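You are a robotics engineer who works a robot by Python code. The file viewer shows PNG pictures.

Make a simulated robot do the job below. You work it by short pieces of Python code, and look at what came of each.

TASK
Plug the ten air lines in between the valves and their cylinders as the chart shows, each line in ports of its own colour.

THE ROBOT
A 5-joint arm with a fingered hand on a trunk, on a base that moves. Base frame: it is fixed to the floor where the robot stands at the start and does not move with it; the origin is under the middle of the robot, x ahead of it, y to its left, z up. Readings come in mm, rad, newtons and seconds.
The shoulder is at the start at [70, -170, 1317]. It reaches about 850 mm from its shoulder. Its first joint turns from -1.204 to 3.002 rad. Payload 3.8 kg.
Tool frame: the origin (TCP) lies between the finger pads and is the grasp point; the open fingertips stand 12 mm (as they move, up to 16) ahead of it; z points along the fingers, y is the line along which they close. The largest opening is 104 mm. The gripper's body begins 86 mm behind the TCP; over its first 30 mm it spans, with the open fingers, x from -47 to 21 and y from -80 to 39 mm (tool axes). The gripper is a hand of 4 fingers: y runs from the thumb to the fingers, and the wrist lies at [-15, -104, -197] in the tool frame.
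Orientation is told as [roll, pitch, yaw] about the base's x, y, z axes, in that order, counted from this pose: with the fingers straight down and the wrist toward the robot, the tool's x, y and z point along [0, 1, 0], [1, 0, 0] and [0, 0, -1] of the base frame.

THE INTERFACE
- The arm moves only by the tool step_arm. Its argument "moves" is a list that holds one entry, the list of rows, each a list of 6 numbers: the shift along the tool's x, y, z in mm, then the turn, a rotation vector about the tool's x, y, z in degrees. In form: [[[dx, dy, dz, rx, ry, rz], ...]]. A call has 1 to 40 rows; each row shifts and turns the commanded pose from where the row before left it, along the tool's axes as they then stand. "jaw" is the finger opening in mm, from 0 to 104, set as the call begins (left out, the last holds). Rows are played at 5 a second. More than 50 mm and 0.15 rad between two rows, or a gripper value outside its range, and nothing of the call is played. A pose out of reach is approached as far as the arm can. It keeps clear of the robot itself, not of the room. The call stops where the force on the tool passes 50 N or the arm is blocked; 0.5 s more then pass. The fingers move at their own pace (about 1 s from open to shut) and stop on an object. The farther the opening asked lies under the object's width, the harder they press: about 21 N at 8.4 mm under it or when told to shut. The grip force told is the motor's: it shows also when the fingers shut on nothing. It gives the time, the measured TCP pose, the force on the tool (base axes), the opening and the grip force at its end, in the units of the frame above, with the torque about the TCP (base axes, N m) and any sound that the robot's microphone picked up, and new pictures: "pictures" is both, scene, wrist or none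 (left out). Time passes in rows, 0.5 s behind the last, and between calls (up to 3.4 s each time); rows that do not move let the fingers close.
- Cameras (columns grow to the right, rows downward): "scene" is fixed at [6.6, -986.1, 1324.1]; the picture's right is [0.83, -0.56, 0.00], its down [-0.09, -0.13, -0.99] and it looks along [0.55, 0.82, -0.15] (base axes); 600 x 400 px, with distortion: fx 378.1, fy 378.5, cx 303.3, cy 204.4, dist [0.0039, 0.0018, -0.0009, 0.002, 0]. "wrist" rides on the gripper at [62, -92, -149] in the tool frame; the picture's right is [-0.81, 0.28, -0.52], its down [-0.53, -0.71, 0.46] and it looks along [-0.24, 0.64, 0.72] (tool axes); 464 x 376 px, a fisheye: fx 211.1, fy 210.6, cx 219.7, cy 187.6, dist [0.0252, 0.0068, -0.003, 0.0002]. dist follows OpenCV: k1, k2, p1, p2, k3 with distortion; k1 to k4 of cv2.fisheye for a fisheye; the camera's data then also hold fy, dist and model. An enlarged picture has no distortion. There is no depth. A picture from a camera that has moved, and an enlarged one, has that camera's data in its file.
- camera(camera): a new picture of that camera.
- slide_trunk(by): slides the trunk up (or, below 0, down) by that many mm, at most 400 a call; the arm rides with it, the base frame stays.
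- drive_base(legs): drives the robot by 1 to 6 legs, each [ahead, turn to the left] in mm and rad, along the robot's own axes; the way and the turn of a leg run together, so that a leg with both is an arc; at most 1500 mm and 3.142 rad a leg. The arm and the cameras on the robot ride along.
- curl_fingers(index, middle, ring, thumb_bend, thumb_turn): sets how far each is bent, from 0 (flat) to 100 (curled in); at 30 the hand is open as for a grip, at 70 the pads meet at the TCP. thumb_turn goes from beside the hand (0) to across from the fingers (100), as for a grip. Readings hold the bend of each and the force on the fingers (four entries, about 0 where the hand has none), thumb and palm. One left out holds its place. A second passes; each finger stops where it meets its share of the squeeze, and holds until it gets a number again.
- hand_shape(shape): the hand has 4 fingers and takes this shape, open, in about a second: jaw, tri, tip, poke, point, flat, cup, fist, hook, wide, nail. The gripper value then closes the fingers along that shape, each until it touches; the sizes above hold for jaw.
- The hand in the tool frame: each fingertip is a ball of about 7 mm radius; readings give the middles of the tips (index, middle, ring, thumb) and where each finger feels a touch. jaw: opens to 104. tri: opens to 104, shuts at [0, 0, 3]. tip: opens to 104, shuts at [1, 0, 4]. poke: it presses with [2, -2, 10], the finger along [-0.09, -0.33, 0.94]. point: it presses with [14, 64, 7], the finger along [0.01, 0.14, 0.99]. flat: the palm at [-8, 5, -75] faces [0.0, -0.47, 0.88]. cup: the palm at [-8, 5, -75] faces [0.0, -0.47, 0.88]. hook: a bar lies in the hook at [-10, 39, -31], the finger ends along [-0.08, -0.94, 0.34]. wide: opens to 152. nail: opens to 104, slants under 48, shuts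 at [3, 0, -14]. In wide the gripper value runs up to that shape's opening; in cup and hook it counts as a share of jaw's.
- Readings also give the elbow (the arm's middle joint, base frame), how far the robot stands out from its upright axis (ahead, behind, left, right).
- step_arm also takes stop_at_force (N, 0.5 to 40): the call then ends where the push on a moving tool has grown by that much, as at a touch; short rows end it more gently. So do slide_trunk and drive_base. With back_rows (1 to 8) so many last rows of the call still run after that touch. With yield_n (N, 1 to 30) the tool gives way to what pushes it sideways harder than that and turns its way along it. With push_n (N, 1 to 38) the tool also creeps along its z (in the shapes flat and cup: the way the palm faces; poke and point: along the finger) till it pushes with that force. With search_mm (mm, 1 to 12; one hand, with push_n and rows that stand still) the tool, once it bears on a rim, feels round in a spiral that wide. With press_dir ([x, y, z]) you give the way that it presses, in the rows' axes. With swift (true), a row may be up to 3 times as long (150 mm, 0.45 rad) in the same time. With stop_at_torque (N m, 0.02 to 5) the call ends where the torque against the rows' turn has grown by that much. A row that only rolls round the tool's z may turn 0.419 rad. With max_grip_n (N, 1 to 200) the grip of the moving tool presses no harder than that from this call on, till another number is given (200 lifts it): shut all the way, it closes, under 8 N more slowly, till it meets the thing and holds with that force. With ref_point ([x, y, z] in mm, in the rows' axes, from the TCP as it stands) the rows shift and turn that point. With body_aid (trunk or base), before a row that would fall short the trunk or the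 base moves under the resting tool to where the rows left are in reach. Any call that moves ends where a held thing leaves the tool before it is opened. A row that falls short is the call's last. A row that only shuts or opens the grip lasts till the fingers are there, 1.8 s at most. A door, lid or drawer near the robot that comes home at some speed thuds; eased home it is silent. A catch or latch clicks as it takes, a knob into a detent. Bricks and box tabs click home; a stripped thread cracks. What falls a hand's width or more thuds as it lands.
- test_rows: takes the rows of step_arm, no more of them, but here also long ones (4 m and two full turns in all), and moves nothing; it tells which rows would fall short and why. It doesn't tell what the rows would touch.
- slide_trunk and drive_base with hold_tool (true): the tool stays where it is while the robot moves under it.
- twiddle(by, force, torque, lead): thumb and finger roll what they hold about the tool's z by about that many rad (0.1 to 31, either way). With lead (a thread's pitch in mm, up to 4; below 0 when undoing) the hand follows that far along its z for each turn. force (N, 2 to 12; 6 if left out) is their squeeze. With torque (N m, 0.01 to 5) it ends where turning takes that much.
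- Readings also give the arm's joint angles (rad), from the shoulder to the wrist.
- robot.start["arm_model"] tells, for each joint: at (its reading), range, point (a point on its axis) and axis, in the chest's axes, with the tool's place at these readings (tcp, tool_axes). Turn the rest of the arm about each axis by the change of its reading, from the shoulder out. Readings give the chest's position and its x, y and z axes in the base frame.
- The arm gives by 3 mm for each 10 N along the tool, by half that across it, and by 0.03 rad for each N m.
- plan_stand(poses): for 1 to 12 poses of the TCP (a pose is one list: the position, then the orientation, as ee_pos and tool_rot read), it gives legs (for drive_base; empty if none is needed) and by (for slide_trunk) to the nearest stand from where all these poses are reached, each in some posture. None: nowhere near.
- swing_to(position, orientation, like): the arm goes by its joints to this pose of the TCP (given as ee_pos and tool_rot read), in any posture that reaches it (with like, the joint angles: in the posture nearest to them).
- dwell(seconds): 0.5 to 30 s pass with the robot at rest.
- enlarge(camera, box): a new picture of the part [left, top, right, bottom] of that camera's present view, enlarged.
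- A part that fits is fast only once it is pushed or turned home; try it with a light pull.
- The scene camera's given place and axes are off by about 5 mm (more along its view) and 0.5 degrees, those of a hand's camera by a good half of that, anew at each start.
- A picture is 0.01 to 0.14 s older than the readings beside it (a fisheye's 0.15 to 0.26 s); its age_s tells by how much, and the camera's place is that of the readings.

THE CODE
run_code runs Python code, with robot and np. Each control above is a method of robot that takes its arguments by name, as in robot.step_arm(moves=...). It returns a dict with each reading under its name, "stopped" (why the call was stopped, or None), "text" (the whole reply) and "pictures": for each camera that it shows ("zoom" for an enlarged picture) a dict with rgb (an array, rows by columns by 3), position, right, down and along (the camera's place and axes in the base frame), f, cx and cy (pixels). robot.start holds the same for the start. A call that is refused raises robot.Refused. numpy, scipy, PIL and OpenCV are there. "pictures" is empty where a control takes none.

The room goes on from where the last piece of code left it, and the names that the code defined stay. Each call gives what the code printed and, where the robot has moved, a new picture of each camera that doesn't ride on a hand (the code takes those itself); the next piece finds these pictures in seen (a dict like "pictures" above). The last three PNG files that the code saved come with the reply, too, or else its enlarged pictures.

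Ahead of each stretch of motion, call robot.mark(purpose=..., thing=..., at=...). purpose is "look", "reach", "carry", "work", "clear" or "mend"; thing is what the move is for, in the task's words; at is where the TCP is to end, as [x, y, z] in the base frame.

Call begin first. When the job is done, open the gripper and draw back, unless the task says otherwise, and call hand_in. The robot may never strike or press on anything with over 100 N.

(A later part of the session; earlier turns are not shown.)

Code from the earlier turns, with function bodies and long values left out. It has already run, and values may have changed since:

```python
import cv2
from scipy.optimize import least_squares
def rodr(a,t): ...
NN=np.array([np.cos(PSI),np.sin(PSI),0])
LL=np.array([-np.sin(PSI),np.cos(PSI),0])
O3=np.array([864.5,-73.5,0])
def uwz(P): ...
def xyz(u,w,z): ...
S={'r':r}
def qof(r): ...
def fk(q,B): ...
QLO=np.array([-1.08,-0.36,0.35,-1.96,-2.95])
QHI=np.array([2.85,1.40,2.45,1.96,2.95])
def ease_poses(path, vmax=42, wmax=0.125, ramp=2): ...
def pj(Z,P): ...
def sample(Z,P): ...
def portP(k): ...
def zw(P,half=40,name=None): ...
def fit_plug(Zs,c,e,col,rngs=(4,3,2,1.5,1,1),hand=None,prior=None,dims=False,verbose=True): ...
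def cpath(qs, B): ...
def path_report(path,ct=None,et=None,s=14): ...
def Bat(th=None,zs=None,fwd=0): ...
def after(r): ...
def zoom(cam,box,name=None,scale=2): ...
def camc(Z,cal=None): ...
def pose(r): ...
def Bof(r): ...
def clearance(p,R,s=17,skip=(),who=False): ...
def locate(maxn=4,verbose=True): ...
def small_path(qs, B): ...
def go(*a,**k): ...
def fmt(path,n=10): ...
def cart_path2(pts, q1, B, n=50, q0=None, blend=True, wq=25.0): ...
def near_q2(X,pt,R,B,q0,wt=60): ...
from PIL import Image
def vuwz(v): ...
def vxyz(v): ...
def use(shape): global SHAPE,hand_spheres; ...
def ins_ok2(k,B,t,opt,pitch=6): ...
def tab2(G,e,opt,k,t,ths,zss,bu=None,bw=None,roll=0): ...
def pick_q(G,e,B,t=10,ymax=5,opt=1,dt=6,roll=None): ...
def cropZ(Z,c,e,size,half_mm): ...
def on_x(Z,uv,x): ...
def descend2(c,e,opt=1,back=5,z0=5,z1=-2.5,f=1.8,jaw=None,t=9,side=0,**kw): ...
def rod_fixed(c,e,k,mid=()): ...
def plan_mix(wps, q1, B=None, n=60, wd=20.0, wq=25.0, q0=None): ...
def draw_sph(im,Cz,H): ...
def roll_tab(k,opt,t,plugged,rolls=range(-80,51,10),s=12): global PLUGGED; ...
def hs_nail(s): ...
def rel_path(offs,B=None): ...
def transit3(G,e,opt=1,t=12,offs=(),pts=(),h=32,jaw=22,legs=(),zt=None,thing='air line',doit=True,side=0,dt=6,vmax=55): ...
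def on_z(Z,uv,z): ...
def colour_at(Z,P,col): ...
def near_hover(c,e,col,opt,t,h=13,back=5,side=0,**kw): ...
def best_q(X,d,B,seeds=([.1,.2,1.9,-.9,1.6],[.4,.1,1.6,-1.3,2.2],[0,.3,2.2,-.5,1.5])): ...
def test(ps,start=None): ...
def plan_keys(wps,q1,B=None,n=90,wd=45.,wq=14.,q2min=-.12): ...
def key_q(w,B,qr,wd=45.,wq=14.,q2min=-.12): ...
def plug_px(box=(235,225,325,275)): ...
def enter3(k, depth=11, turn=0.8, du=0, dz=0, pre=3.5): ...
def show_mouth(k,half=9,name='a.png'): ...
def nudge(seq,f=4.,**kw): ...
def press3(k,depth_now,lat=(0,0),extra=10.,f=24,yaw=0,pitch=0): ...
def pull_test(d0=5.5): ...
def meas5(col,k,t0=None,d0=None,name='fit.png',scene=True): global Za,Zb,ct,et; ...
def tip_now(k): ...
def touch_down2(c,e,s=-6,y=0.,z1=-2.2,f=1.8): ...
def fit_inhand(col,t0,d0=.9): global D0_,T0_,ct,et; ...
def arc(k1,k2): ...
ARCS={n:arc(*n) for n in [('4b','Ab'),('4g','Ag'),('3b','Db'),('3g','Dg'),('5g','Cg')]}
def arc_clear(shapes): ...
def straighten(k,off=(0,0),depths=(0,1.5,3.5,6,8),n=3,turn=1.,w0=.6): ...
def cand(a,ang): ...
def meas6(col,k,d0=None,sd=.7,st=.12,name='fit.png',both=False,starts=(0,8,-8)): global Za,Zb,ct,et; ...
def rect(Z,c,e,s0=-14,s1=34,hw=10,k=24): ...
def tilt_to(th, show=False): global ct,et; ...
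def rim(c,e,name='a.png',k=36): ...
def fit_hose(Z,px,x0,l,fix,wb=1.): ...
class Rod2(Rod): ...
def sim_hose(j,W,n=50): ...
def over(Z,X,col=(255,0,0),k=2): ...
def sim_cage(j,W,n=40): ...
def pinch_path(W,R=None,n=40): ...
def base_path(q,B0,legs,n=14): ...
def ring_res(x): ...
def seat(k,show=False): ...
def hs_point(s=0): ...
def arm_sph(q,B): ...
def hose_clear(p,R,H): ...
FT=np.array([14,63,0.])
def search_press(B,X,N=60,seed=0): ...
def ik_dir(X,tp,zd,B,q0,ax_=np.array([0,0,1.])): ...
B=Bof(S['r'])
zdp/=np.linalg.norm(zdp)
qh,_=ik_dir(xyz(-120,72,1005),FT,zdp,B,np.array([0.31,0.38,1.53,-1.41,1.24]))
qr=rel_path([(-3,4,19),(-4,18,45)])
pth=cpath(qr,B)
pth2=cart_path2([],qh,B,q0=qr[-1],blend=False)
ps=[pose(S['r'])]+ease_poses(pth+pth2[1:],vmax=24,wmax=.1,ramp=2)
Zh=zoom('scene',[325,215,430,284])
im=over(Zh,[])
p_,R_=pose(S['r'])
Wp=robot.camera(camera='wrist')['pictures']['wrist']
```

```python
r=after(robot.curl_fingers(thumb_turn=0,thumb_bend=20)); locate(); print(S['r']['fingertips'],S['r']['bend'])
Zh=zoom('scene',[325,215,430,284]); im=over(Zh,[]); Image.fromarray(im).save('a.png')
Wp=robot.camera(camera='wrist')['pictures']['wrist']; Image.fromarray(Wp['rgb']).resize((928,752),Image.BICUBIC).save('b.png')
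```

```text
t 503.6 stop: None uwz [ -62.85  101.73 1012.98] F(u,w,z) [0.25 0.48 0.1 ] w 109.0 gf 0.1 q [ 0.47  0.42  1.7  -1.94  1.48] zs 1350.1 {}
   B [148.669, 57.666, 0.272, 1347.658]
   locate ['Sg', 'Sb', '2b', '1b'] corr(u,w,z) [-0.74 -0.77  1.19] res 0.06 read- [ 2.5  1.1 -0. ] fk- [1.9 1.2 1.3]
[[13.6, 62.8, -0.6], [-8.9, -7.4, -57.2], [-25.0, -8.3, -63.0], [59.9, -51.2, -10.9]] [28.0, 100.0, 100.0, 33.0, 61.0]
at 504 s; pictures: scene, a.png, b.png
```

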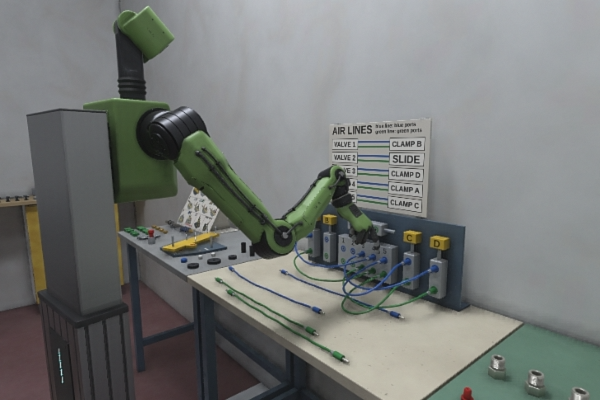

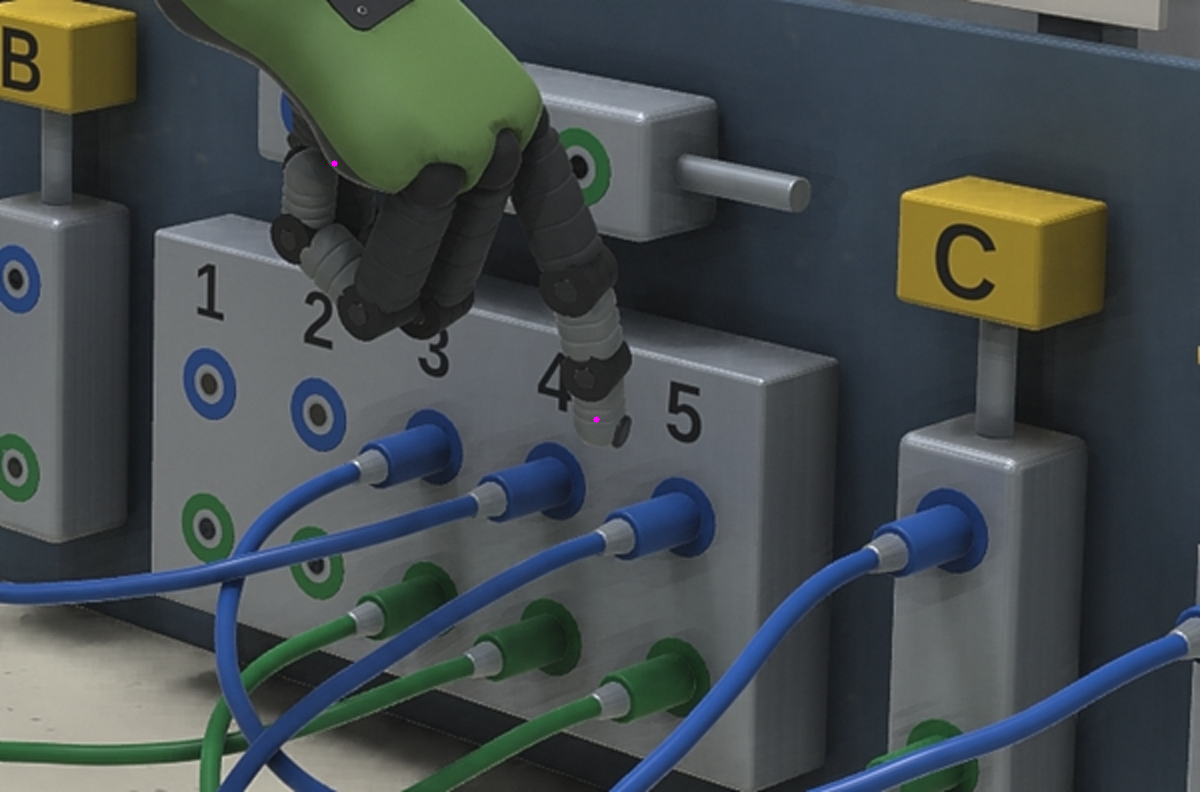

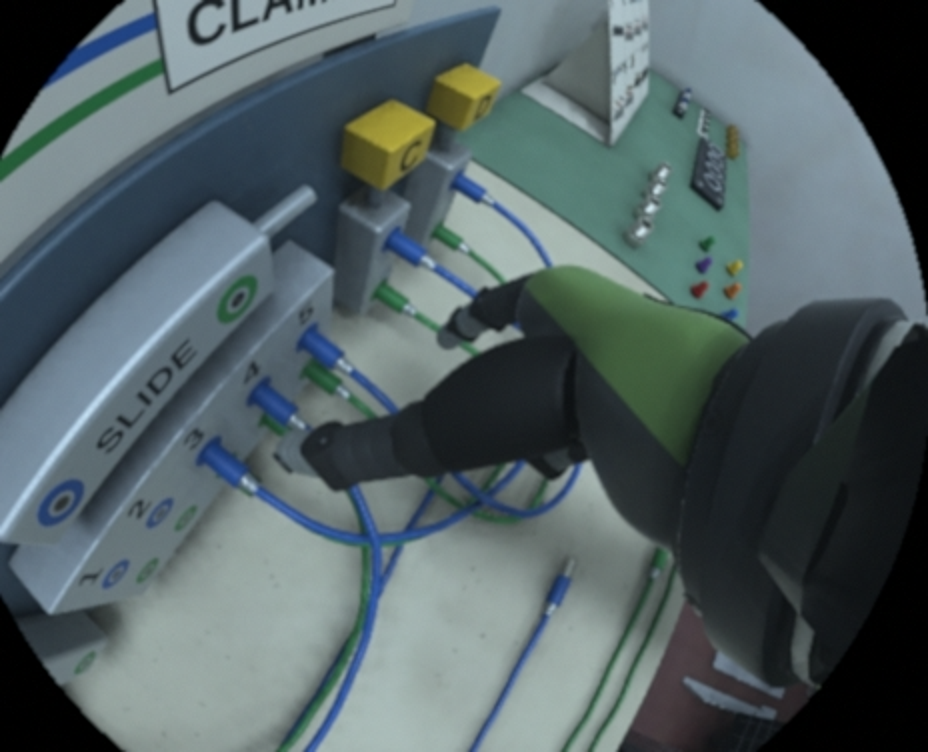

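```python
r=after(robot.dwell(seconds=.5)); locate(); print(S['r']['fingertips'],S['r']['bend']); print(r['text'][-900:])
```

```text
t 504.1 stop: None uwz [ -62.84  101.74 1012.97] F(u,w,z) [-0.36  1.35  0.4 ] w 127.0 gf 0.2 q [ 0.47  0.42  1.7  -1.94  1.48] zs 1350.1 {}
   B [148.763, 57.912, 0.272, 1348.245]
   locate ['Sg', 'Sb', '2b', '1b'] corr(u,w,z) [-0.74 -0.79  1.2 ] res 0.05 read- [ 2.5  1.1 -0.1] fk- [1.8 0.9 0.7]
[[13.6, 62.8, -0.6], [-8.9, -7.4, -57.2], [-25.0, -8.3, -63.0], [74.8, -61.9, -27.4]] [28.0, 100.0, 100.0, 22.0, 50.0]
clock: 504.1
ee_pos: [777.3, -139.2, 1014.1]
tool_rot: [0.226, 0.24, -1.26]
contact_force: [-1.3, -0.5, 0.4]
mean force: [0.34, 0.52, -0.21]
torque: [-0.01, -0.02, 0.02]
gripper_width: 127.0
grasp_force: 0.2
shape: fingers
bend: [28.0, 100.0, 100.0, 22.0, 50.0]
finger forces: [0.1, 0.0, 0.0, 0.0, 0.0, 0.0]
fingertips: [[13.6, 62.8, -0.6], [-8.9, -7.4, -57.2], [-25.0, -8.3, -63.0], [74.8, -61.9, -27.4]]
joint angles: [0.473, 0.417, 0.0, 1.7, 0.0, -1.939, 1.484]
elbow: [462.8, -171.4, 1086.3]
trunk travel left (down, up): [-803.0, 137.0]
robot x, y, heading: [151.7, 57.3, 0.274]
stands out: [627.0, 272.0, 309.0, 430.0]
chest position: [151.3, 58.3, 1350.1]
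chest axes: [[0.9632, 0.2688, 0.0], [-0.2688, 0.9632, 0.0002], [0.0001, -0.0002, 1.0]]
at 504 s; pictures: scene, 1649_zoom.png, 1650_zoom.png, 1651_zoom.png
```

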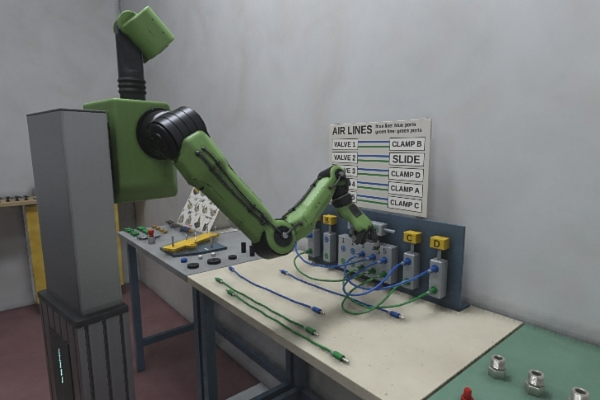

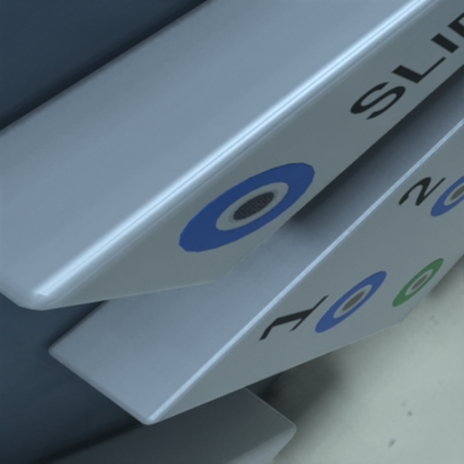

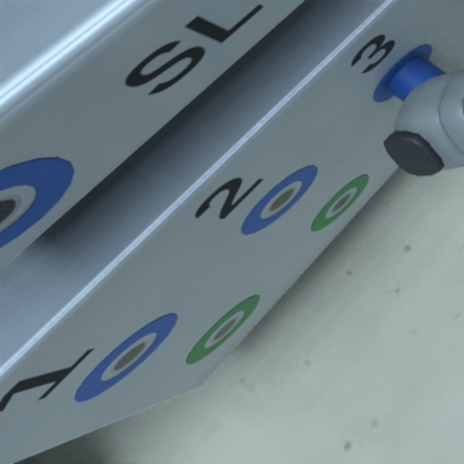

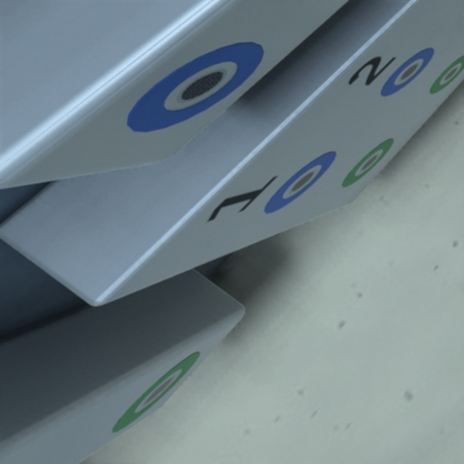

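```python
def hs_point(s=0):
    H=hs_nail(0).copy(); tt=np.array(S['r']['fingertips'][3]); b0=np.array([3,-45,-80.])
    H[:10]=[(14,63,0,7),(14,60,-20,7.8),(13,56,-33,7.5),(13,51,-45,8.5),(12,40,-63,9.5),(12,29,-80,11)]+[tuple(b0+(tt-b0)*f)+(r_,) for f,r_ in ((1,8),(.78,10),(.55,12),(.3,15))]; return H
hand_spheres=hs_point; FT=np.array([13.8,63,-.6]); B=Bof(S['r'])
q=qof(S['r']); qs=[q]
for X in [(-121,66,975),(-121,58,940),(-117,50,914),(-110,45,908),(-105,42,907)]:
    q,_=ik_dir(xyz(*X),FT,zdp,B,q); qs.append(q); p_,R_=fk(q,B); print(X,q,np.round(clearance(p_,R_,0,skip=('5g',))),{k:v for k,v in hose_clear(p_,R_,hs_point()).items() if v[0]<8})
pth=cpath(qs,B); ps=ease_poses(pth,vmax=9,wmax=.06,ramp=1); print(len(ps),test(ps))
r=go(ps,stop_at_force=5); locate(); p_,R_=pose(S['r']); print(S['r']['fingertips'],uwz(p_+R_@np.array(S['r']['fingertips'][0])))
Zh=zoom('scene',[345,245,410,288]); Image.fromarray(over(Zh,[])).save('a.png')
Zw=zw(portP('5g')-NN*25,36); Image.fromarray(over(Zw,[(-92,26,906.4),(-92,0,906.4)])).save('b.png')
```

```text
(-121, 66, 975) [ 0.47  0.4   1.6  -1.86  1.5 ] [ 26. 137.  36.] {}
(-121, 58, 940) [ 0.42  0.39  1.55 -1.71  1.46] [ 28. 102.  28.] {}
(-117, 50, 914) [ 0.38  0.38  1.5  -1.57  1.41] [32. 76. 16.] {'5bCb': (-2, 12, 95)}
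(-110, 45, 908) [ 0.36  0.37  1.5  -1.52  1.36] [36. 70. 14.] {'5bCb': (-4, 13, 89)}
(-105, 42, 907) [ 0.35  0.37  1.51 -1.49  1.34] [35. 69. 14.] {'5gCg': (3, 0, 42), '5bCb': (-4, 13, 89)}
14 every row is in reach
fingertips at the last pose, as now bent (base frame): [[840.0, -173.0, 909.0], [777.0, -143.0, 970.0], [761.0, -151.0, 972.0], [823.0, -50.0, 976.0]]
t 507.8 stop: stopped in row 10: the force on the tool changed by as much as was asked; the commanded pose now lies on the row's line, as far along as the tool got uwz [-61.56  86.8  948.95] F(u,w,z) [ 1.36  5.08 -0.5 ] w 137.9 gf 2.5 q [ 0.4   0.39  1.56 -1.68  1.46] zs 1350.5 {}
   err(u,w,z) [-7.23  5.69 33.99] deg [ 1.56  2.09 -9.23] 14 rows
   locate ['2b', '1b', '2g', '1g'] corr(u,w,z) [-0.99 -1.    0.17] res 0.09 read- [1.6 1.2 1.5] fk- [-1.   2.   0.1]
[[13.6, 62.8, -0.6], [-8.9, -7.4, -57.2], [-25.0, -8.3, -63.0], [106.4, -29.6, -77.3]] [-118.31   55.84  938.31]
at 508 s; pictures: scene, a.png, b.png
```

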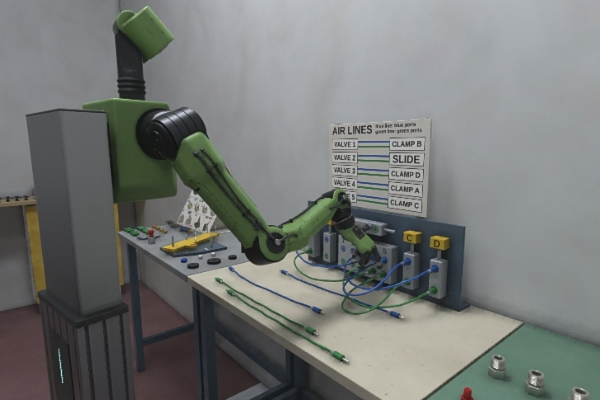

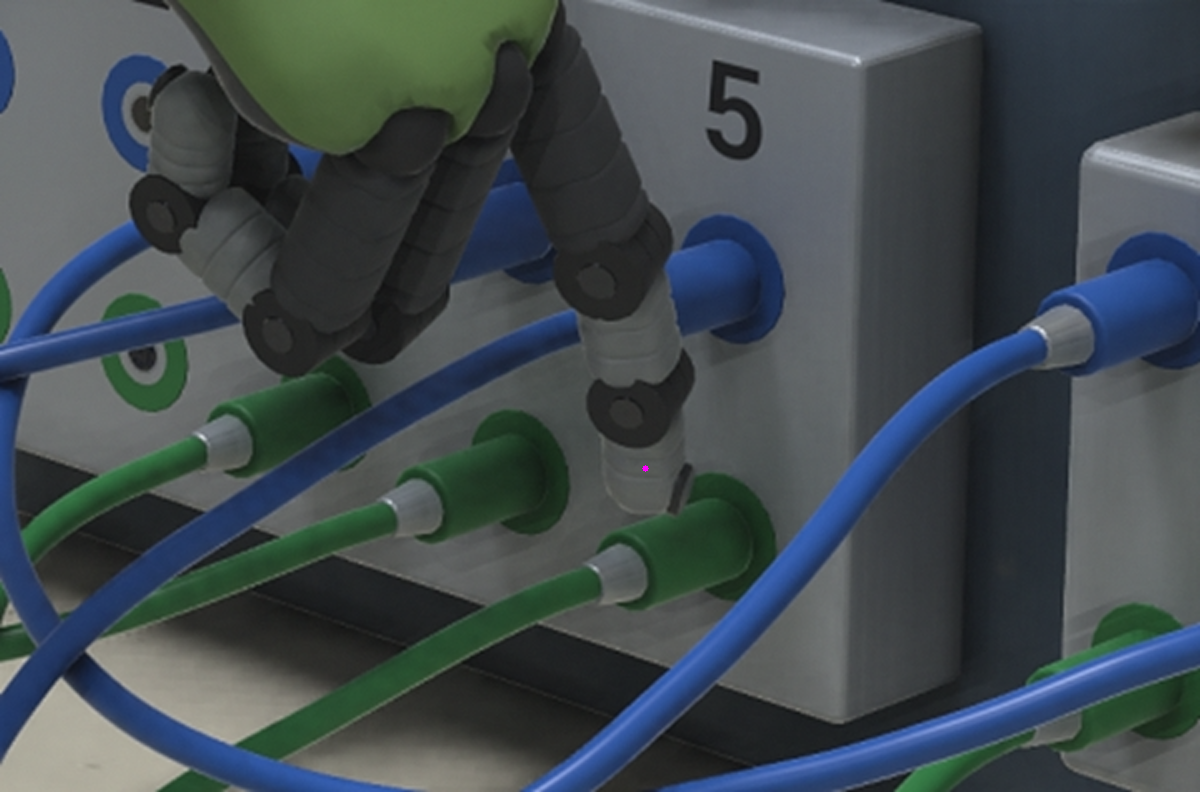

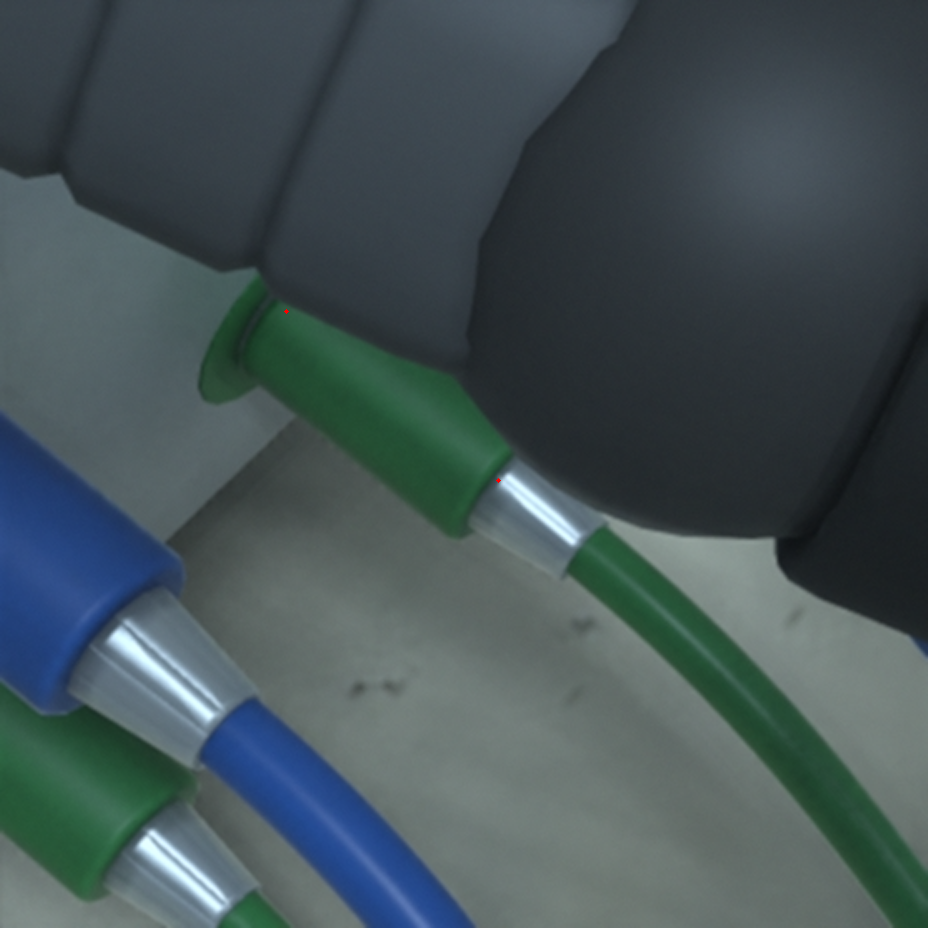

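```python
print(uwz(pose(S['r'])[0]+pose(S['r'])[1]@np.array(S['r']['fingertips'][3])),S['r']['bend'],S['r']['touch'])
robot.mark(purpose='mend',thing='thumb off the slide',at=[float(v) for v in pose(S['r'])[0]])
r=after(robot.curl_fingers(thumb_turn=50,thumb_bend=22)); print(S['r']['fingertips'],S['r']['bend'])
for _ in range(3):
    if abs(S['r']['bend'][4]-50)<=2: break
    r=after(robot.dwell(seconds=.6)); print(S['r']['fingertips'],S['r']['bend'])
locate(); Image.fromarray(over(zoom('scene',[325,215,430,284]),[])).save('a.png')
```

```text
[ -34.43    7.43 1055.16] [28.0, 100.0, 100.0, 38.0, 4.0] [None, None, None, [115.9, -31.0, -80.6]]
t 508.8 stop: None uwz [-64.47  85.64 948.13] F(u,w,z) [-0.83  0.69 -0.9 ] w 139.8 gf 0.1 q [ 0.42  0.39  1.54 -1.69  1.45] zs 1349.9 {}
   B [148.878, 57.166, 0.272, 1347.661]
[[13.6, 62.8, -0.6], [-8.9, -7.4, -57.2], [-25.0, -8.3, -63.0], [103.5, -45.3, -66.1]] [28.0, 100.0, 100.0, 23.0, 16.0]
t 509.4 stop: None uwz [-64.58  85.83 948.34] F(u,w,z) [0.07 0.6  0.3 ] w 138.6 gf 0.1 q [ 0.42  0.39  1.54 -1.69  1.45] zs 1349.9 {}
   B [148.72, 57.094, 0.272, 1347.871]
[[13.6, 62.8, -0.6], [-8.9, -7.4, -57.2], [-25.0, -8.3, -63.0], [103.8, -43.2, -65.7]] [28.0, 100.0, 100.0, 22.0, 14.0]
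t 510.0 stop: None uwz [-64.58  85.91 948.34] F(u,w,z) [-0.05 -0.5   0.  ] w 138.5 gf 0.1 q [ 0.42  0.39  1.54 -1.69  1.45] zs 1349.9 {}
   B [148.642, 57.09, 0.272, 1347.872]
[[13.6, 62.8, -0.6], [-8.9, -7.4, -57.2], [-25.0, -8.3, -63.0], [103.8, -43.2, -65.7]] [28.0, 100.0, 100.0, 36.0, 14.0]
t 510.6 stop: None uwz [-64.57  85.91 948.23] F(u,w,z) [-0.48  0.25  0.5 ] w 138.5 gf 0.1 q [ 0.42  0.39  1.54 -1.69  1.45] zs 1349.9 {}
   B [148.614, 57.037, 0.272, 1347.769]
[[13.6, 62.8, -0.6], [-8.9, -7.4, -57.2], [-25.0, -8.3, -63.0], [103.8, -43.2, -65.7]] [28.0, 100.0, 100.0, 36.0, 14.0]
   locate ['Sg', '2b', '1b', '2g'] corr(u,w,z) [-0.11 -0.67  1.31] res 0.08 read- [1.6 1.5 1.6] fk- [1.7 2.7 0.7]
at 511 s; pictures: scene, a.png
```

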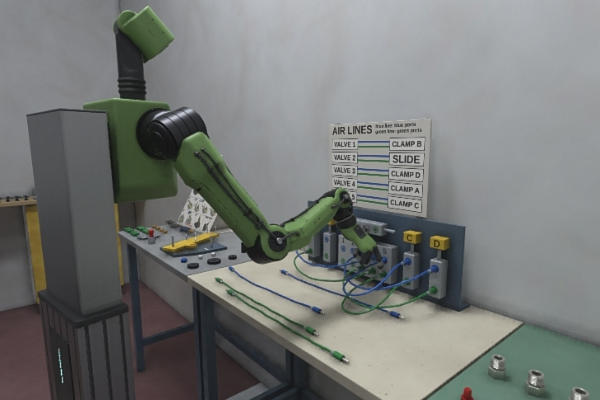

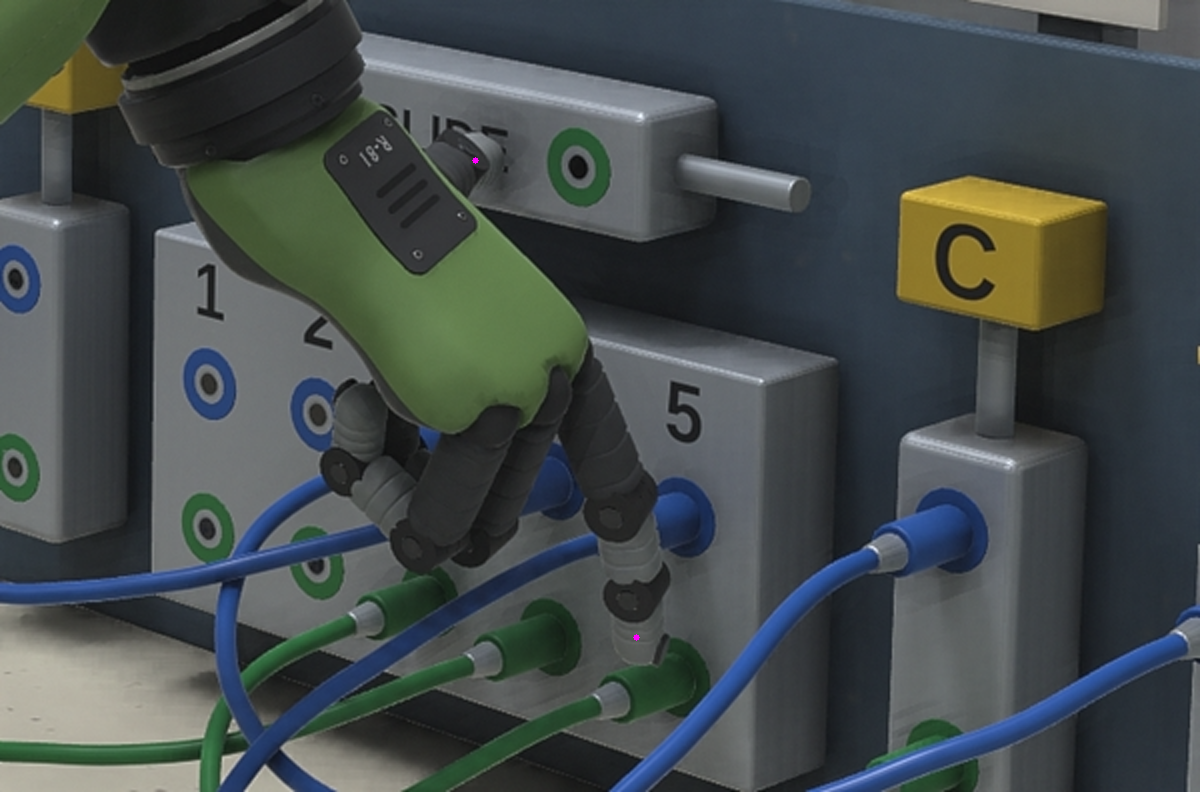

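```python
r=after(robot.curl_fingers(thumb_turn=50,thumb_bend=22)); print(S['r']['fingertips'],S['r']['bend'])
if abs(S['r']['bend'][4]-50)>2: r=after(robot.dwell(seconds=.8)); print(S['r']['fingertips'],S['r']['bend'])
locate(); print(uwz(pose(S['r'])[0]+pose(S['r'])[1]@np.array(S['r']['fingertips'][3])))
Image.fromarray(over(zoom('scene',[325,215,430,284]),[])).save('a.png')
```

```text
t 511.9 stop: None uwz [-64.59  85.91 948.24] F(u,w,z) [ 0.12  0.19 -0.3 ] w 126.3 gf 0.1 q [ 0.42  0.39  1.54 -1.69  1.45] zs 1349.9 {}
   B [148.638, 57.082, 0.272, 1347.774]
[[13.6, 62.8, -0.6], [-8.9, -7.4, -57.2], [-25.0, -8.3, -63.0], [76.7, -60.0, -28.1]] [28.0, 100.0, 100.0, 26.0, 45.0]
t 512.7 stop: None uwz [-64.58  85.82 948.23] F(u,w,z) [-0.29  0.13 -0.3 ] w 124.0 gf 0.1 q [ 0.42  0.39  1.54 -1.69  1.45] zs 1349.9 {}
   B [148.733, 57.099, 0.272, 1347.769]
[[13.6, 62.8, -0.6], [-8.9, -7.4, -57.2], [-25.0, -8.3, -63.0], [72.5, -62.5, -23.6]] [28.0, 100.0, 100.0, 28.0, 49.0]
   locate ['Sg', '2b', '1b', '2g'] corr(u,w,z) [-0.12 -0.55  1.33] res 0.08 read- [1.6 1.5 1.6] fk- [1.7 2.7 0.7]
[   1.95   36.72 1003.37]
at 513 s; pictures: scene, a.png
```

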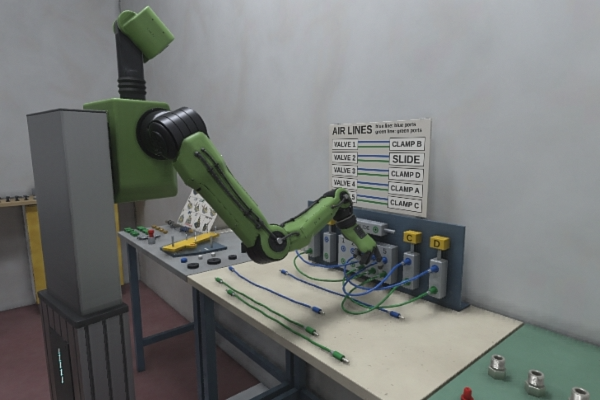

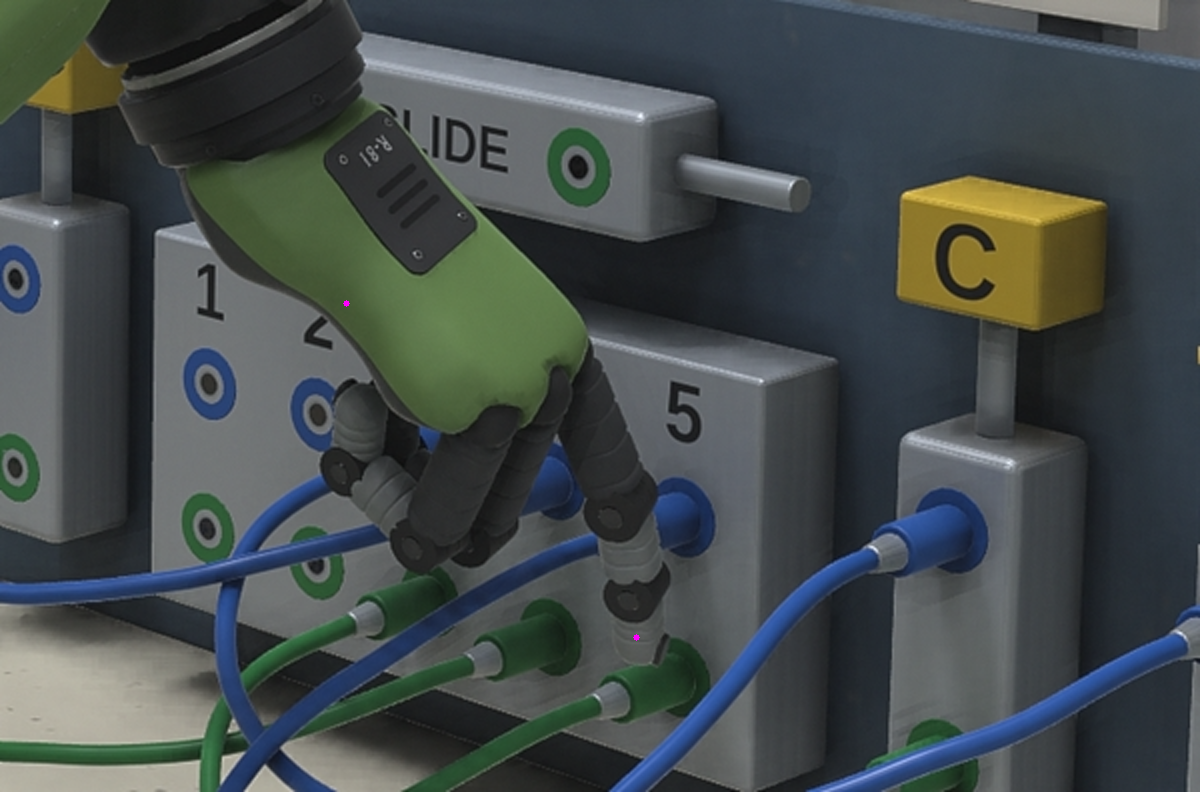

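```python
B=Bof(S['r']); q=qof(S['r']); qs=[q]
for X in [(-117,50,915),(-110,45,908),(-103.5,42,906.5)]:
    q,_=ik_dir(xyz(*X),FT,zdp,B,q); qs.append(q); p_,R_=fk(q,B); print(X,q,np.round(clearance(p_,R_,0,skip=('5g',))),{k:v for k,v in hose_clear(p_,R_,hs_point()).items() if v[0]<8})
q2,_=ik_dir(xyz(-103,26,906.5),FT,zdp,B,q); print(np.round(clearance(*fk(q2,B),0,skip=('5g',))),clearance(*fk(q2,B),0,skip=('5g',),who=True))
pth=cpath(qs,B); ps=ease_poses(pth,vmax=7,wmax=.06,ramp=1); print(len(ps),test(ps))
robot.mark(purpose='reach',thing='green plug in valve 5',at=[float(v) for v in ps[-1][0]])
r=go(ps,stop_at_force=5); locate(); p_,R_=pose(S['r']); print(S['r']['fingertips'],uwz(p_+R_@np.array(S['r']['fingertips'][0])),S['r'].get('touch'))
Zh=zoom('scene',[355,255,405,288]); Image.fromarray(over(Zh,[])).save('a.png')
Zw=zw(portP('5g')-NN*25,30); Image.fromarray(over(Zw,[(-92,26,906.4),(-92,0,906.4)])).save('b.png')
```

```text
(-117, 50, 915) [ 0.38  0.38  1.51 -1.58  1.41] [34. 77. 14.] {'5bCb': (-1, 12, 95)}
(-110, 45, 908) [ 0.36  0.37  1.5  -1.51  1.36] [38. 70. 13.] {'5bCb': (-4, 13, 89)}
(-103.5, 42, 906.5) [ 0.35  0.37  1.51 -1.48  1.33] [35. 69. 14.] {'5gCg': (1, 0, 42), '5bCb': (-3, 13, 89)}
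[19. 68.  2.] (0, 1, 3)
7 every row is in reach
fingertips at the last pose, as now bent (base frame): [[839.0, -172.0, 907.0], [775.0, -142.0, 968.0], [759.0, -150.0, 970.0], [818.0, -48.0, 970.0]]
t 514.8 stop: None uwz [-51.97  82.3  913.97] F(u,w,z) [-0.51 -0.04  1.5 ] w 124.1 gf 0.0 q [ 0.34  0.37  1.52 -1.48  1.33] zs 1350.0 {}
   err(u,w,z) [ 1.31  0.57 -0.24] deg [-0.08 -0.17  0.08] 7 rows
   locate ['Sg', '2b', '1b', '2g'] corr(u,w,z) [-1.9  -0.47  0.88] res 0.04 read- [ 2.3  1.6 -0. ] fk- [1.  2.5 0.4]
[[13.6, 62.8, -0.6], [-8.9, -7.4, -57.2], [-25.0, -8.3, -63.0], [72.5, -62.5, -23.6]] [-103.92   42.43  907.26] None
at 515 s; pictures: scene, a.png, b.png
```

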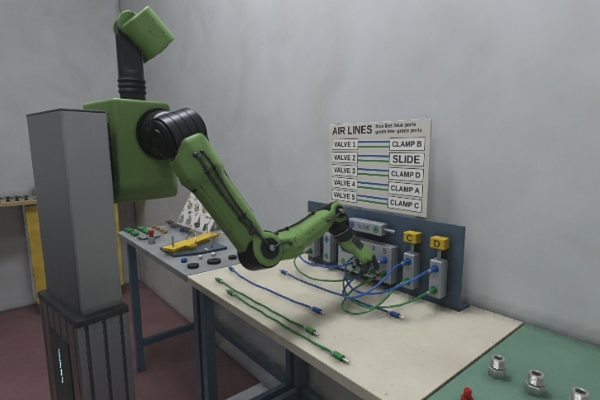

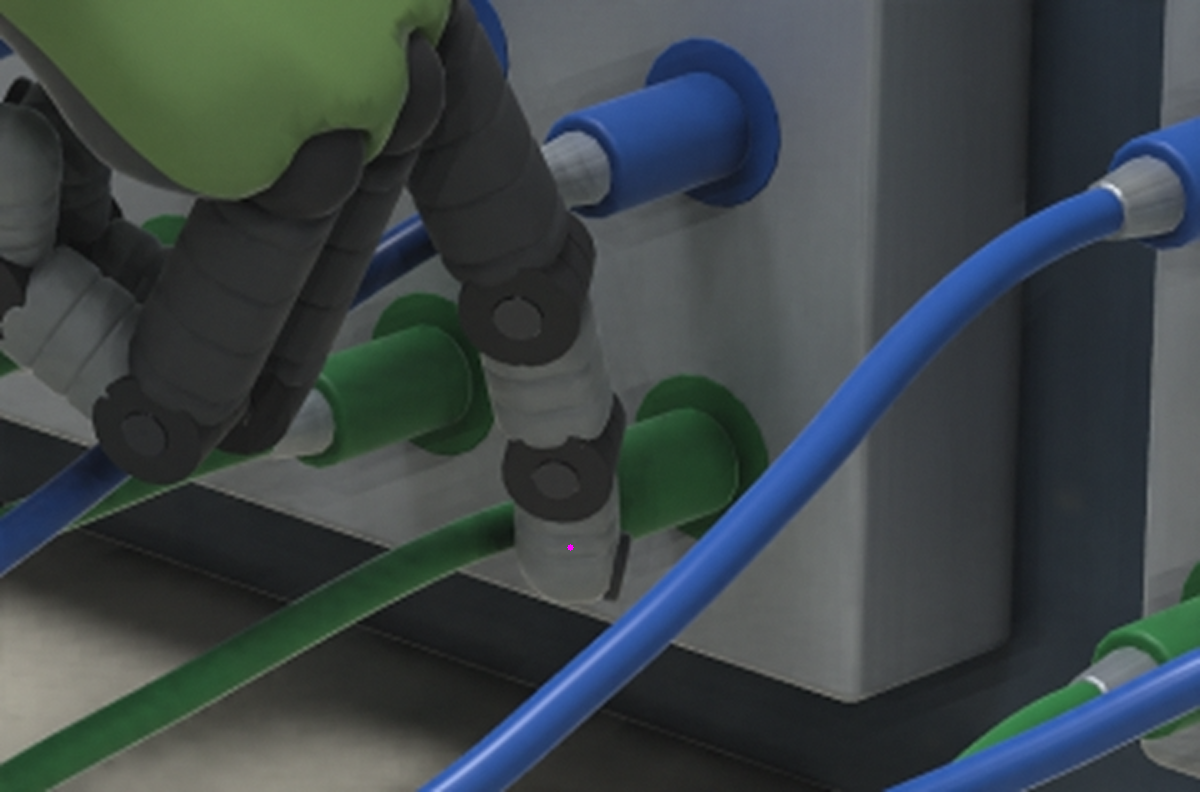

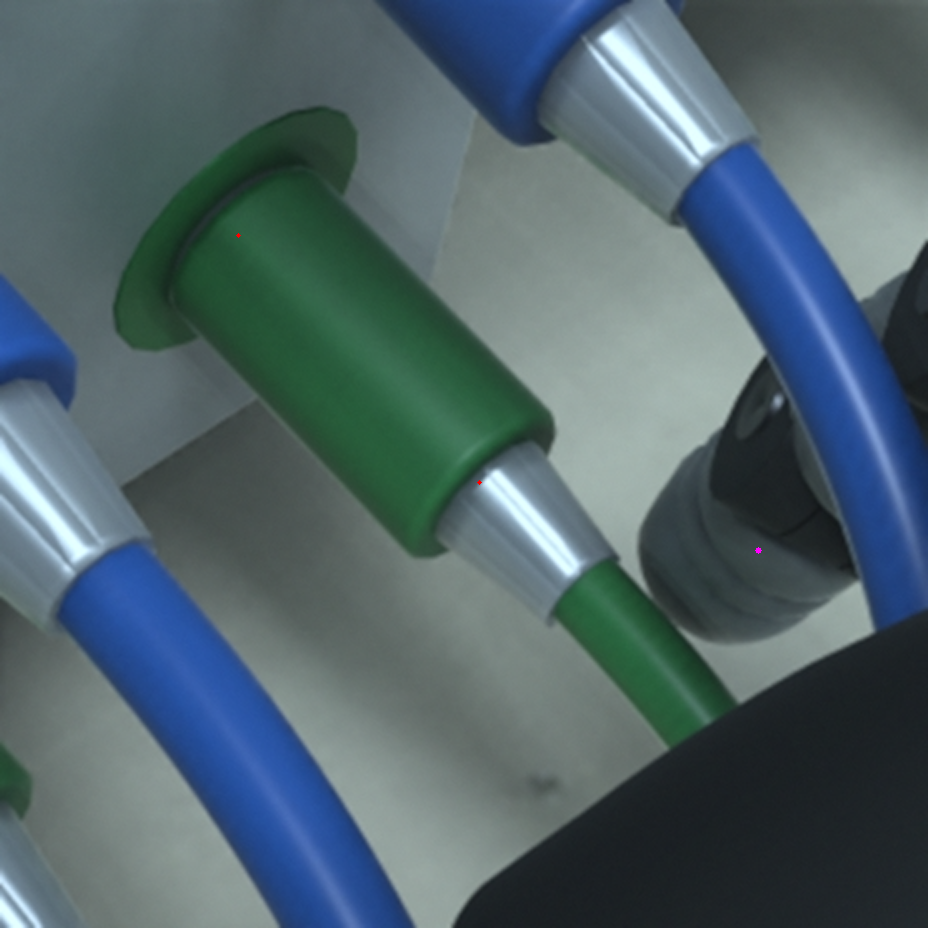

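```python
Zw0=Zw; B=Bof(S['r']); q=qof(S['r']); qs=[]; p_,R_=pose(S['r']); Rk=R_
for X in [(-102.8,38.5,905),(-102.4,35,905),(-102.2,32,905),(-101.8,29.5,905),(-101.3,27,905),(-100.8,24.5,905),(-100.3,22,905)]:
    q=near_q2(xyz(*X),FT,Rk,B,q); qs.append(q)
ps=small_path(qs,B); print(np.round(clearance(*ps[-1],0,skip=('5g',))),clearance(*ps[-1],0,skip=('5g',),who=True))
robot.mark(purpose='work',thing='green plug in valve 5, pressed fully home',at=[float(v) for v in ps[-3][0]])
r=go(ps,stop_at_force=15); locate(); p_,R_=pose(S['r']); print(S['r']['fingertips'],uwz(p_+R_@np.array(S['r']['fingertips'][0])),S['r'].get('touch'),S['r']['finger forces'],r.get('heard'))
Zw=zw(portP('5g')-NN*25,30); Image.fromarray(over(Zw,[(-92,26,906.4),(-92,0,906.4)])).save('b.png')
```

```text
[15. 67. -2.] (0, 1, 3)
t 516.7 stop: None uwz [-49.94  67.31 910.02] F(u,w,z) [-0.97  7.65 -0.6 ] w 125.5 gf 1.4 q [ 0.39  0.35  1.43 -1.45  1.32] zs 1350.7 {}
   err(u,w,z) [ 0.56  5.18 -3.26] deg [ 0.2   0.3  -0.58] 7 rows
   locate ['Sg', '2b', '1b', '2g'] corr(u,w,z) [-1.58  0.36  0.77] res 0.05 read- [1.9 3.1 0.5] fk- [1.4 1.2 0.4]
[[12.1, 63.5, 0.2], [-9.0, -7.7, -57.9], [-25.0, -8.3, -63.0], [72.5, -62.5, -23.6]] [-102.94   29.43  900.99] [[15.9, 59.5, -2.1], None, None, None] [2.4, 0.1, 0.1, 0.0, 0.0, 0.0] None
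at 517 s; pictures: scene, b.png
```

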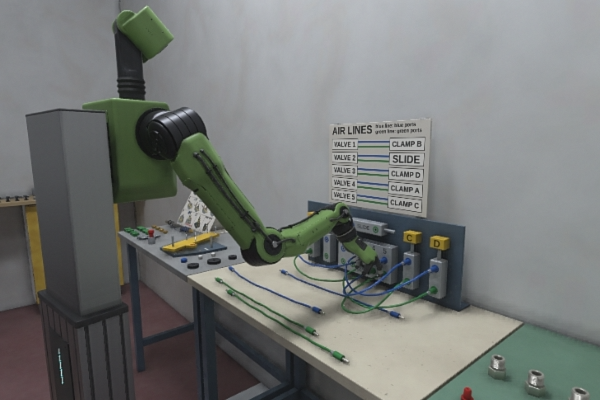

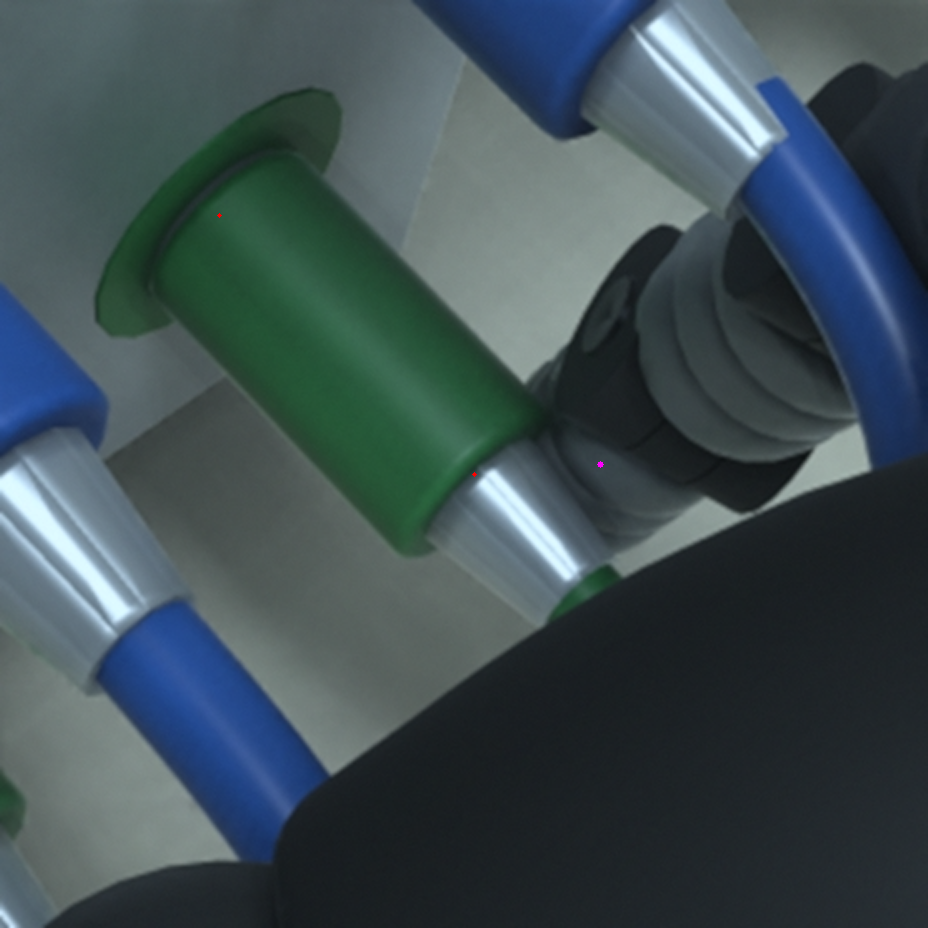

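```python
B=Bof(S['r']); q=qof(S['r']); qs=[]; p_,R_=pose(S['r']); X0=p_+R_@FT
for i in range(1,5):
    f=i/4; q=near_q2(X0+vxyz([1.2,-7,.5])*f,FT,rodr(NN,np.radians(2.5)*f)@rodr(-LL,np.radians(4)*f)@R_,B,q); qs.append(q)
ps=small_path(qs,B); print(vuwz(R_[:,2]),vuwz(ps[-1][1][:,2]),np.round(clearance(*ps[-1],0,skip=('5g',))),clearance(*ps[-1],0,skip=('5g',),who=True))
```

```text
[ 0.3  -0.16 -0.94] [ 0.32 -0.24 -0.92] [14. 64.  1.] (0, 1, 3)
at 517 s; pictures: none, as the robot has not moved
```

```python
r=go(ps,stop_at_force=10); locate(); p_,R_=pose(S['r']); print(S['r']['fingertips'],uwz(p_+R_@np.array(S['r']['fingertips'][0])),S['r'].get('touch'),S['r']['finger forces'],r.get('heard'))
Zw=zw(portP('5g')-NN*25,30); Image.fromarray(over(Zw,[(-92,26,906.4),(-92,0,906.4)])).save('b.png')
```

```text
t 518.0 stop: None uwz [-48.16  59.86 908.88] F(u,w,z) [-2.2   8.39  0.2 ] w 126.9 gf 1.1 q [ 0.37  0.36  1.44 -1.37  1.37] zs 1350.7 {}
   err(u,w,z) [ 2.04 -0.73 -0.51] deg [ 0.11 -0.21 -0.17] 4 rows
   locate ['Sg', '2b', '1b', '1g'] corr(u,w,z) [-1.51 -0.14  0.75] res 0.12 read- [2.7 2.7 2.3] fk- [2.4 1.5 1.6]
[[11.6, 65.3, -1.3], [-9.0, -7.7, -57.9], [-25.0, -8.3, -63.0], [72.5, -62.5, -23.6]] [-104.11   21.87  902.86] [[14.1, 60.0, -1.6], None, None, None] [2.5, 0.0, 0.1, 0.0, 0.0, 0.0] None
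at 518 s; pictures: scene, b.png
```

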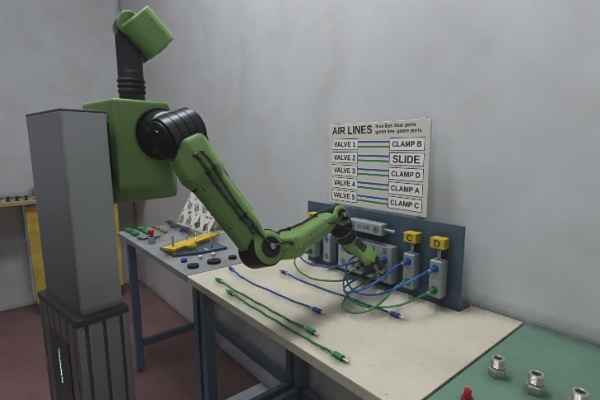

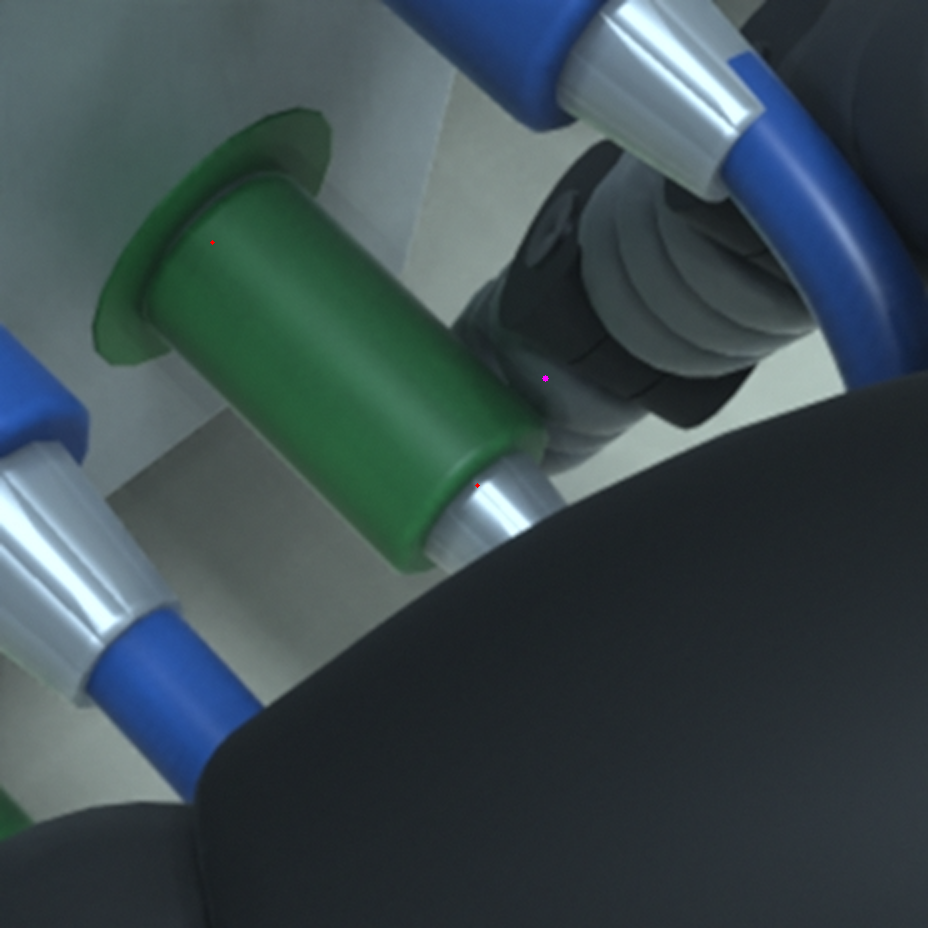

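```python
def seatZ(Z,k):
    P_=portP(k); c0=P_-NN*13.5
    def pr(c,e): d=c-c0; d=d-NN*(d@NN); return np.r_[d/.4,np.cross(e,NN)/.02]
    c1,e1=fit_plug([Z],c0,NN,k[1],prior=pr,rngs=(2,1.5,1,1),verbose=False); return round(float((P_-c1)@NN-12.8),2),c1,e1
def rectP(Z,k,kk=22):
    o,M=camc(Z); P_=portP(k); los=o-P_; los-=NN*(los@NN); los/=np.linalg.norm(los); b=np.cross(NN,los); ss=np.arange(-6,36,1/kk); yy=np.arange(-13,13,1/kk)
    im=sample(Z,P_-ss[None,:,None]*NN+yy[:,None,None]*b); im=np.clip((im.astype(float)/255)**.65*255,0,255).astype(np.uint8).copy()
    for s_ in (0,26): cv2.line(im,(int((s_+6)*kk),0),(int((s_+6)*kk),im.shape[0]),(255,0,0),1)
    return im
print(seatZ(Zw0,'5g')[0],seatZ(Zw,'5g')[0])
Z4=zw(portP('4g')-NN*20,30); Z3=zw(portP('4b')-NN*20,36)
Image.fromarray(np.vstack([np.hstack([rectP(Zw0,'5g'),rectP(Zw,'5g')]),np.hstack([rectP(zw(portP('5b')-NN*15,36),'5b'),rectP(Z3,'4b')])])).save('a.png')
```

```text
0.7 0.88
at 518 s; pictures: a.png
```

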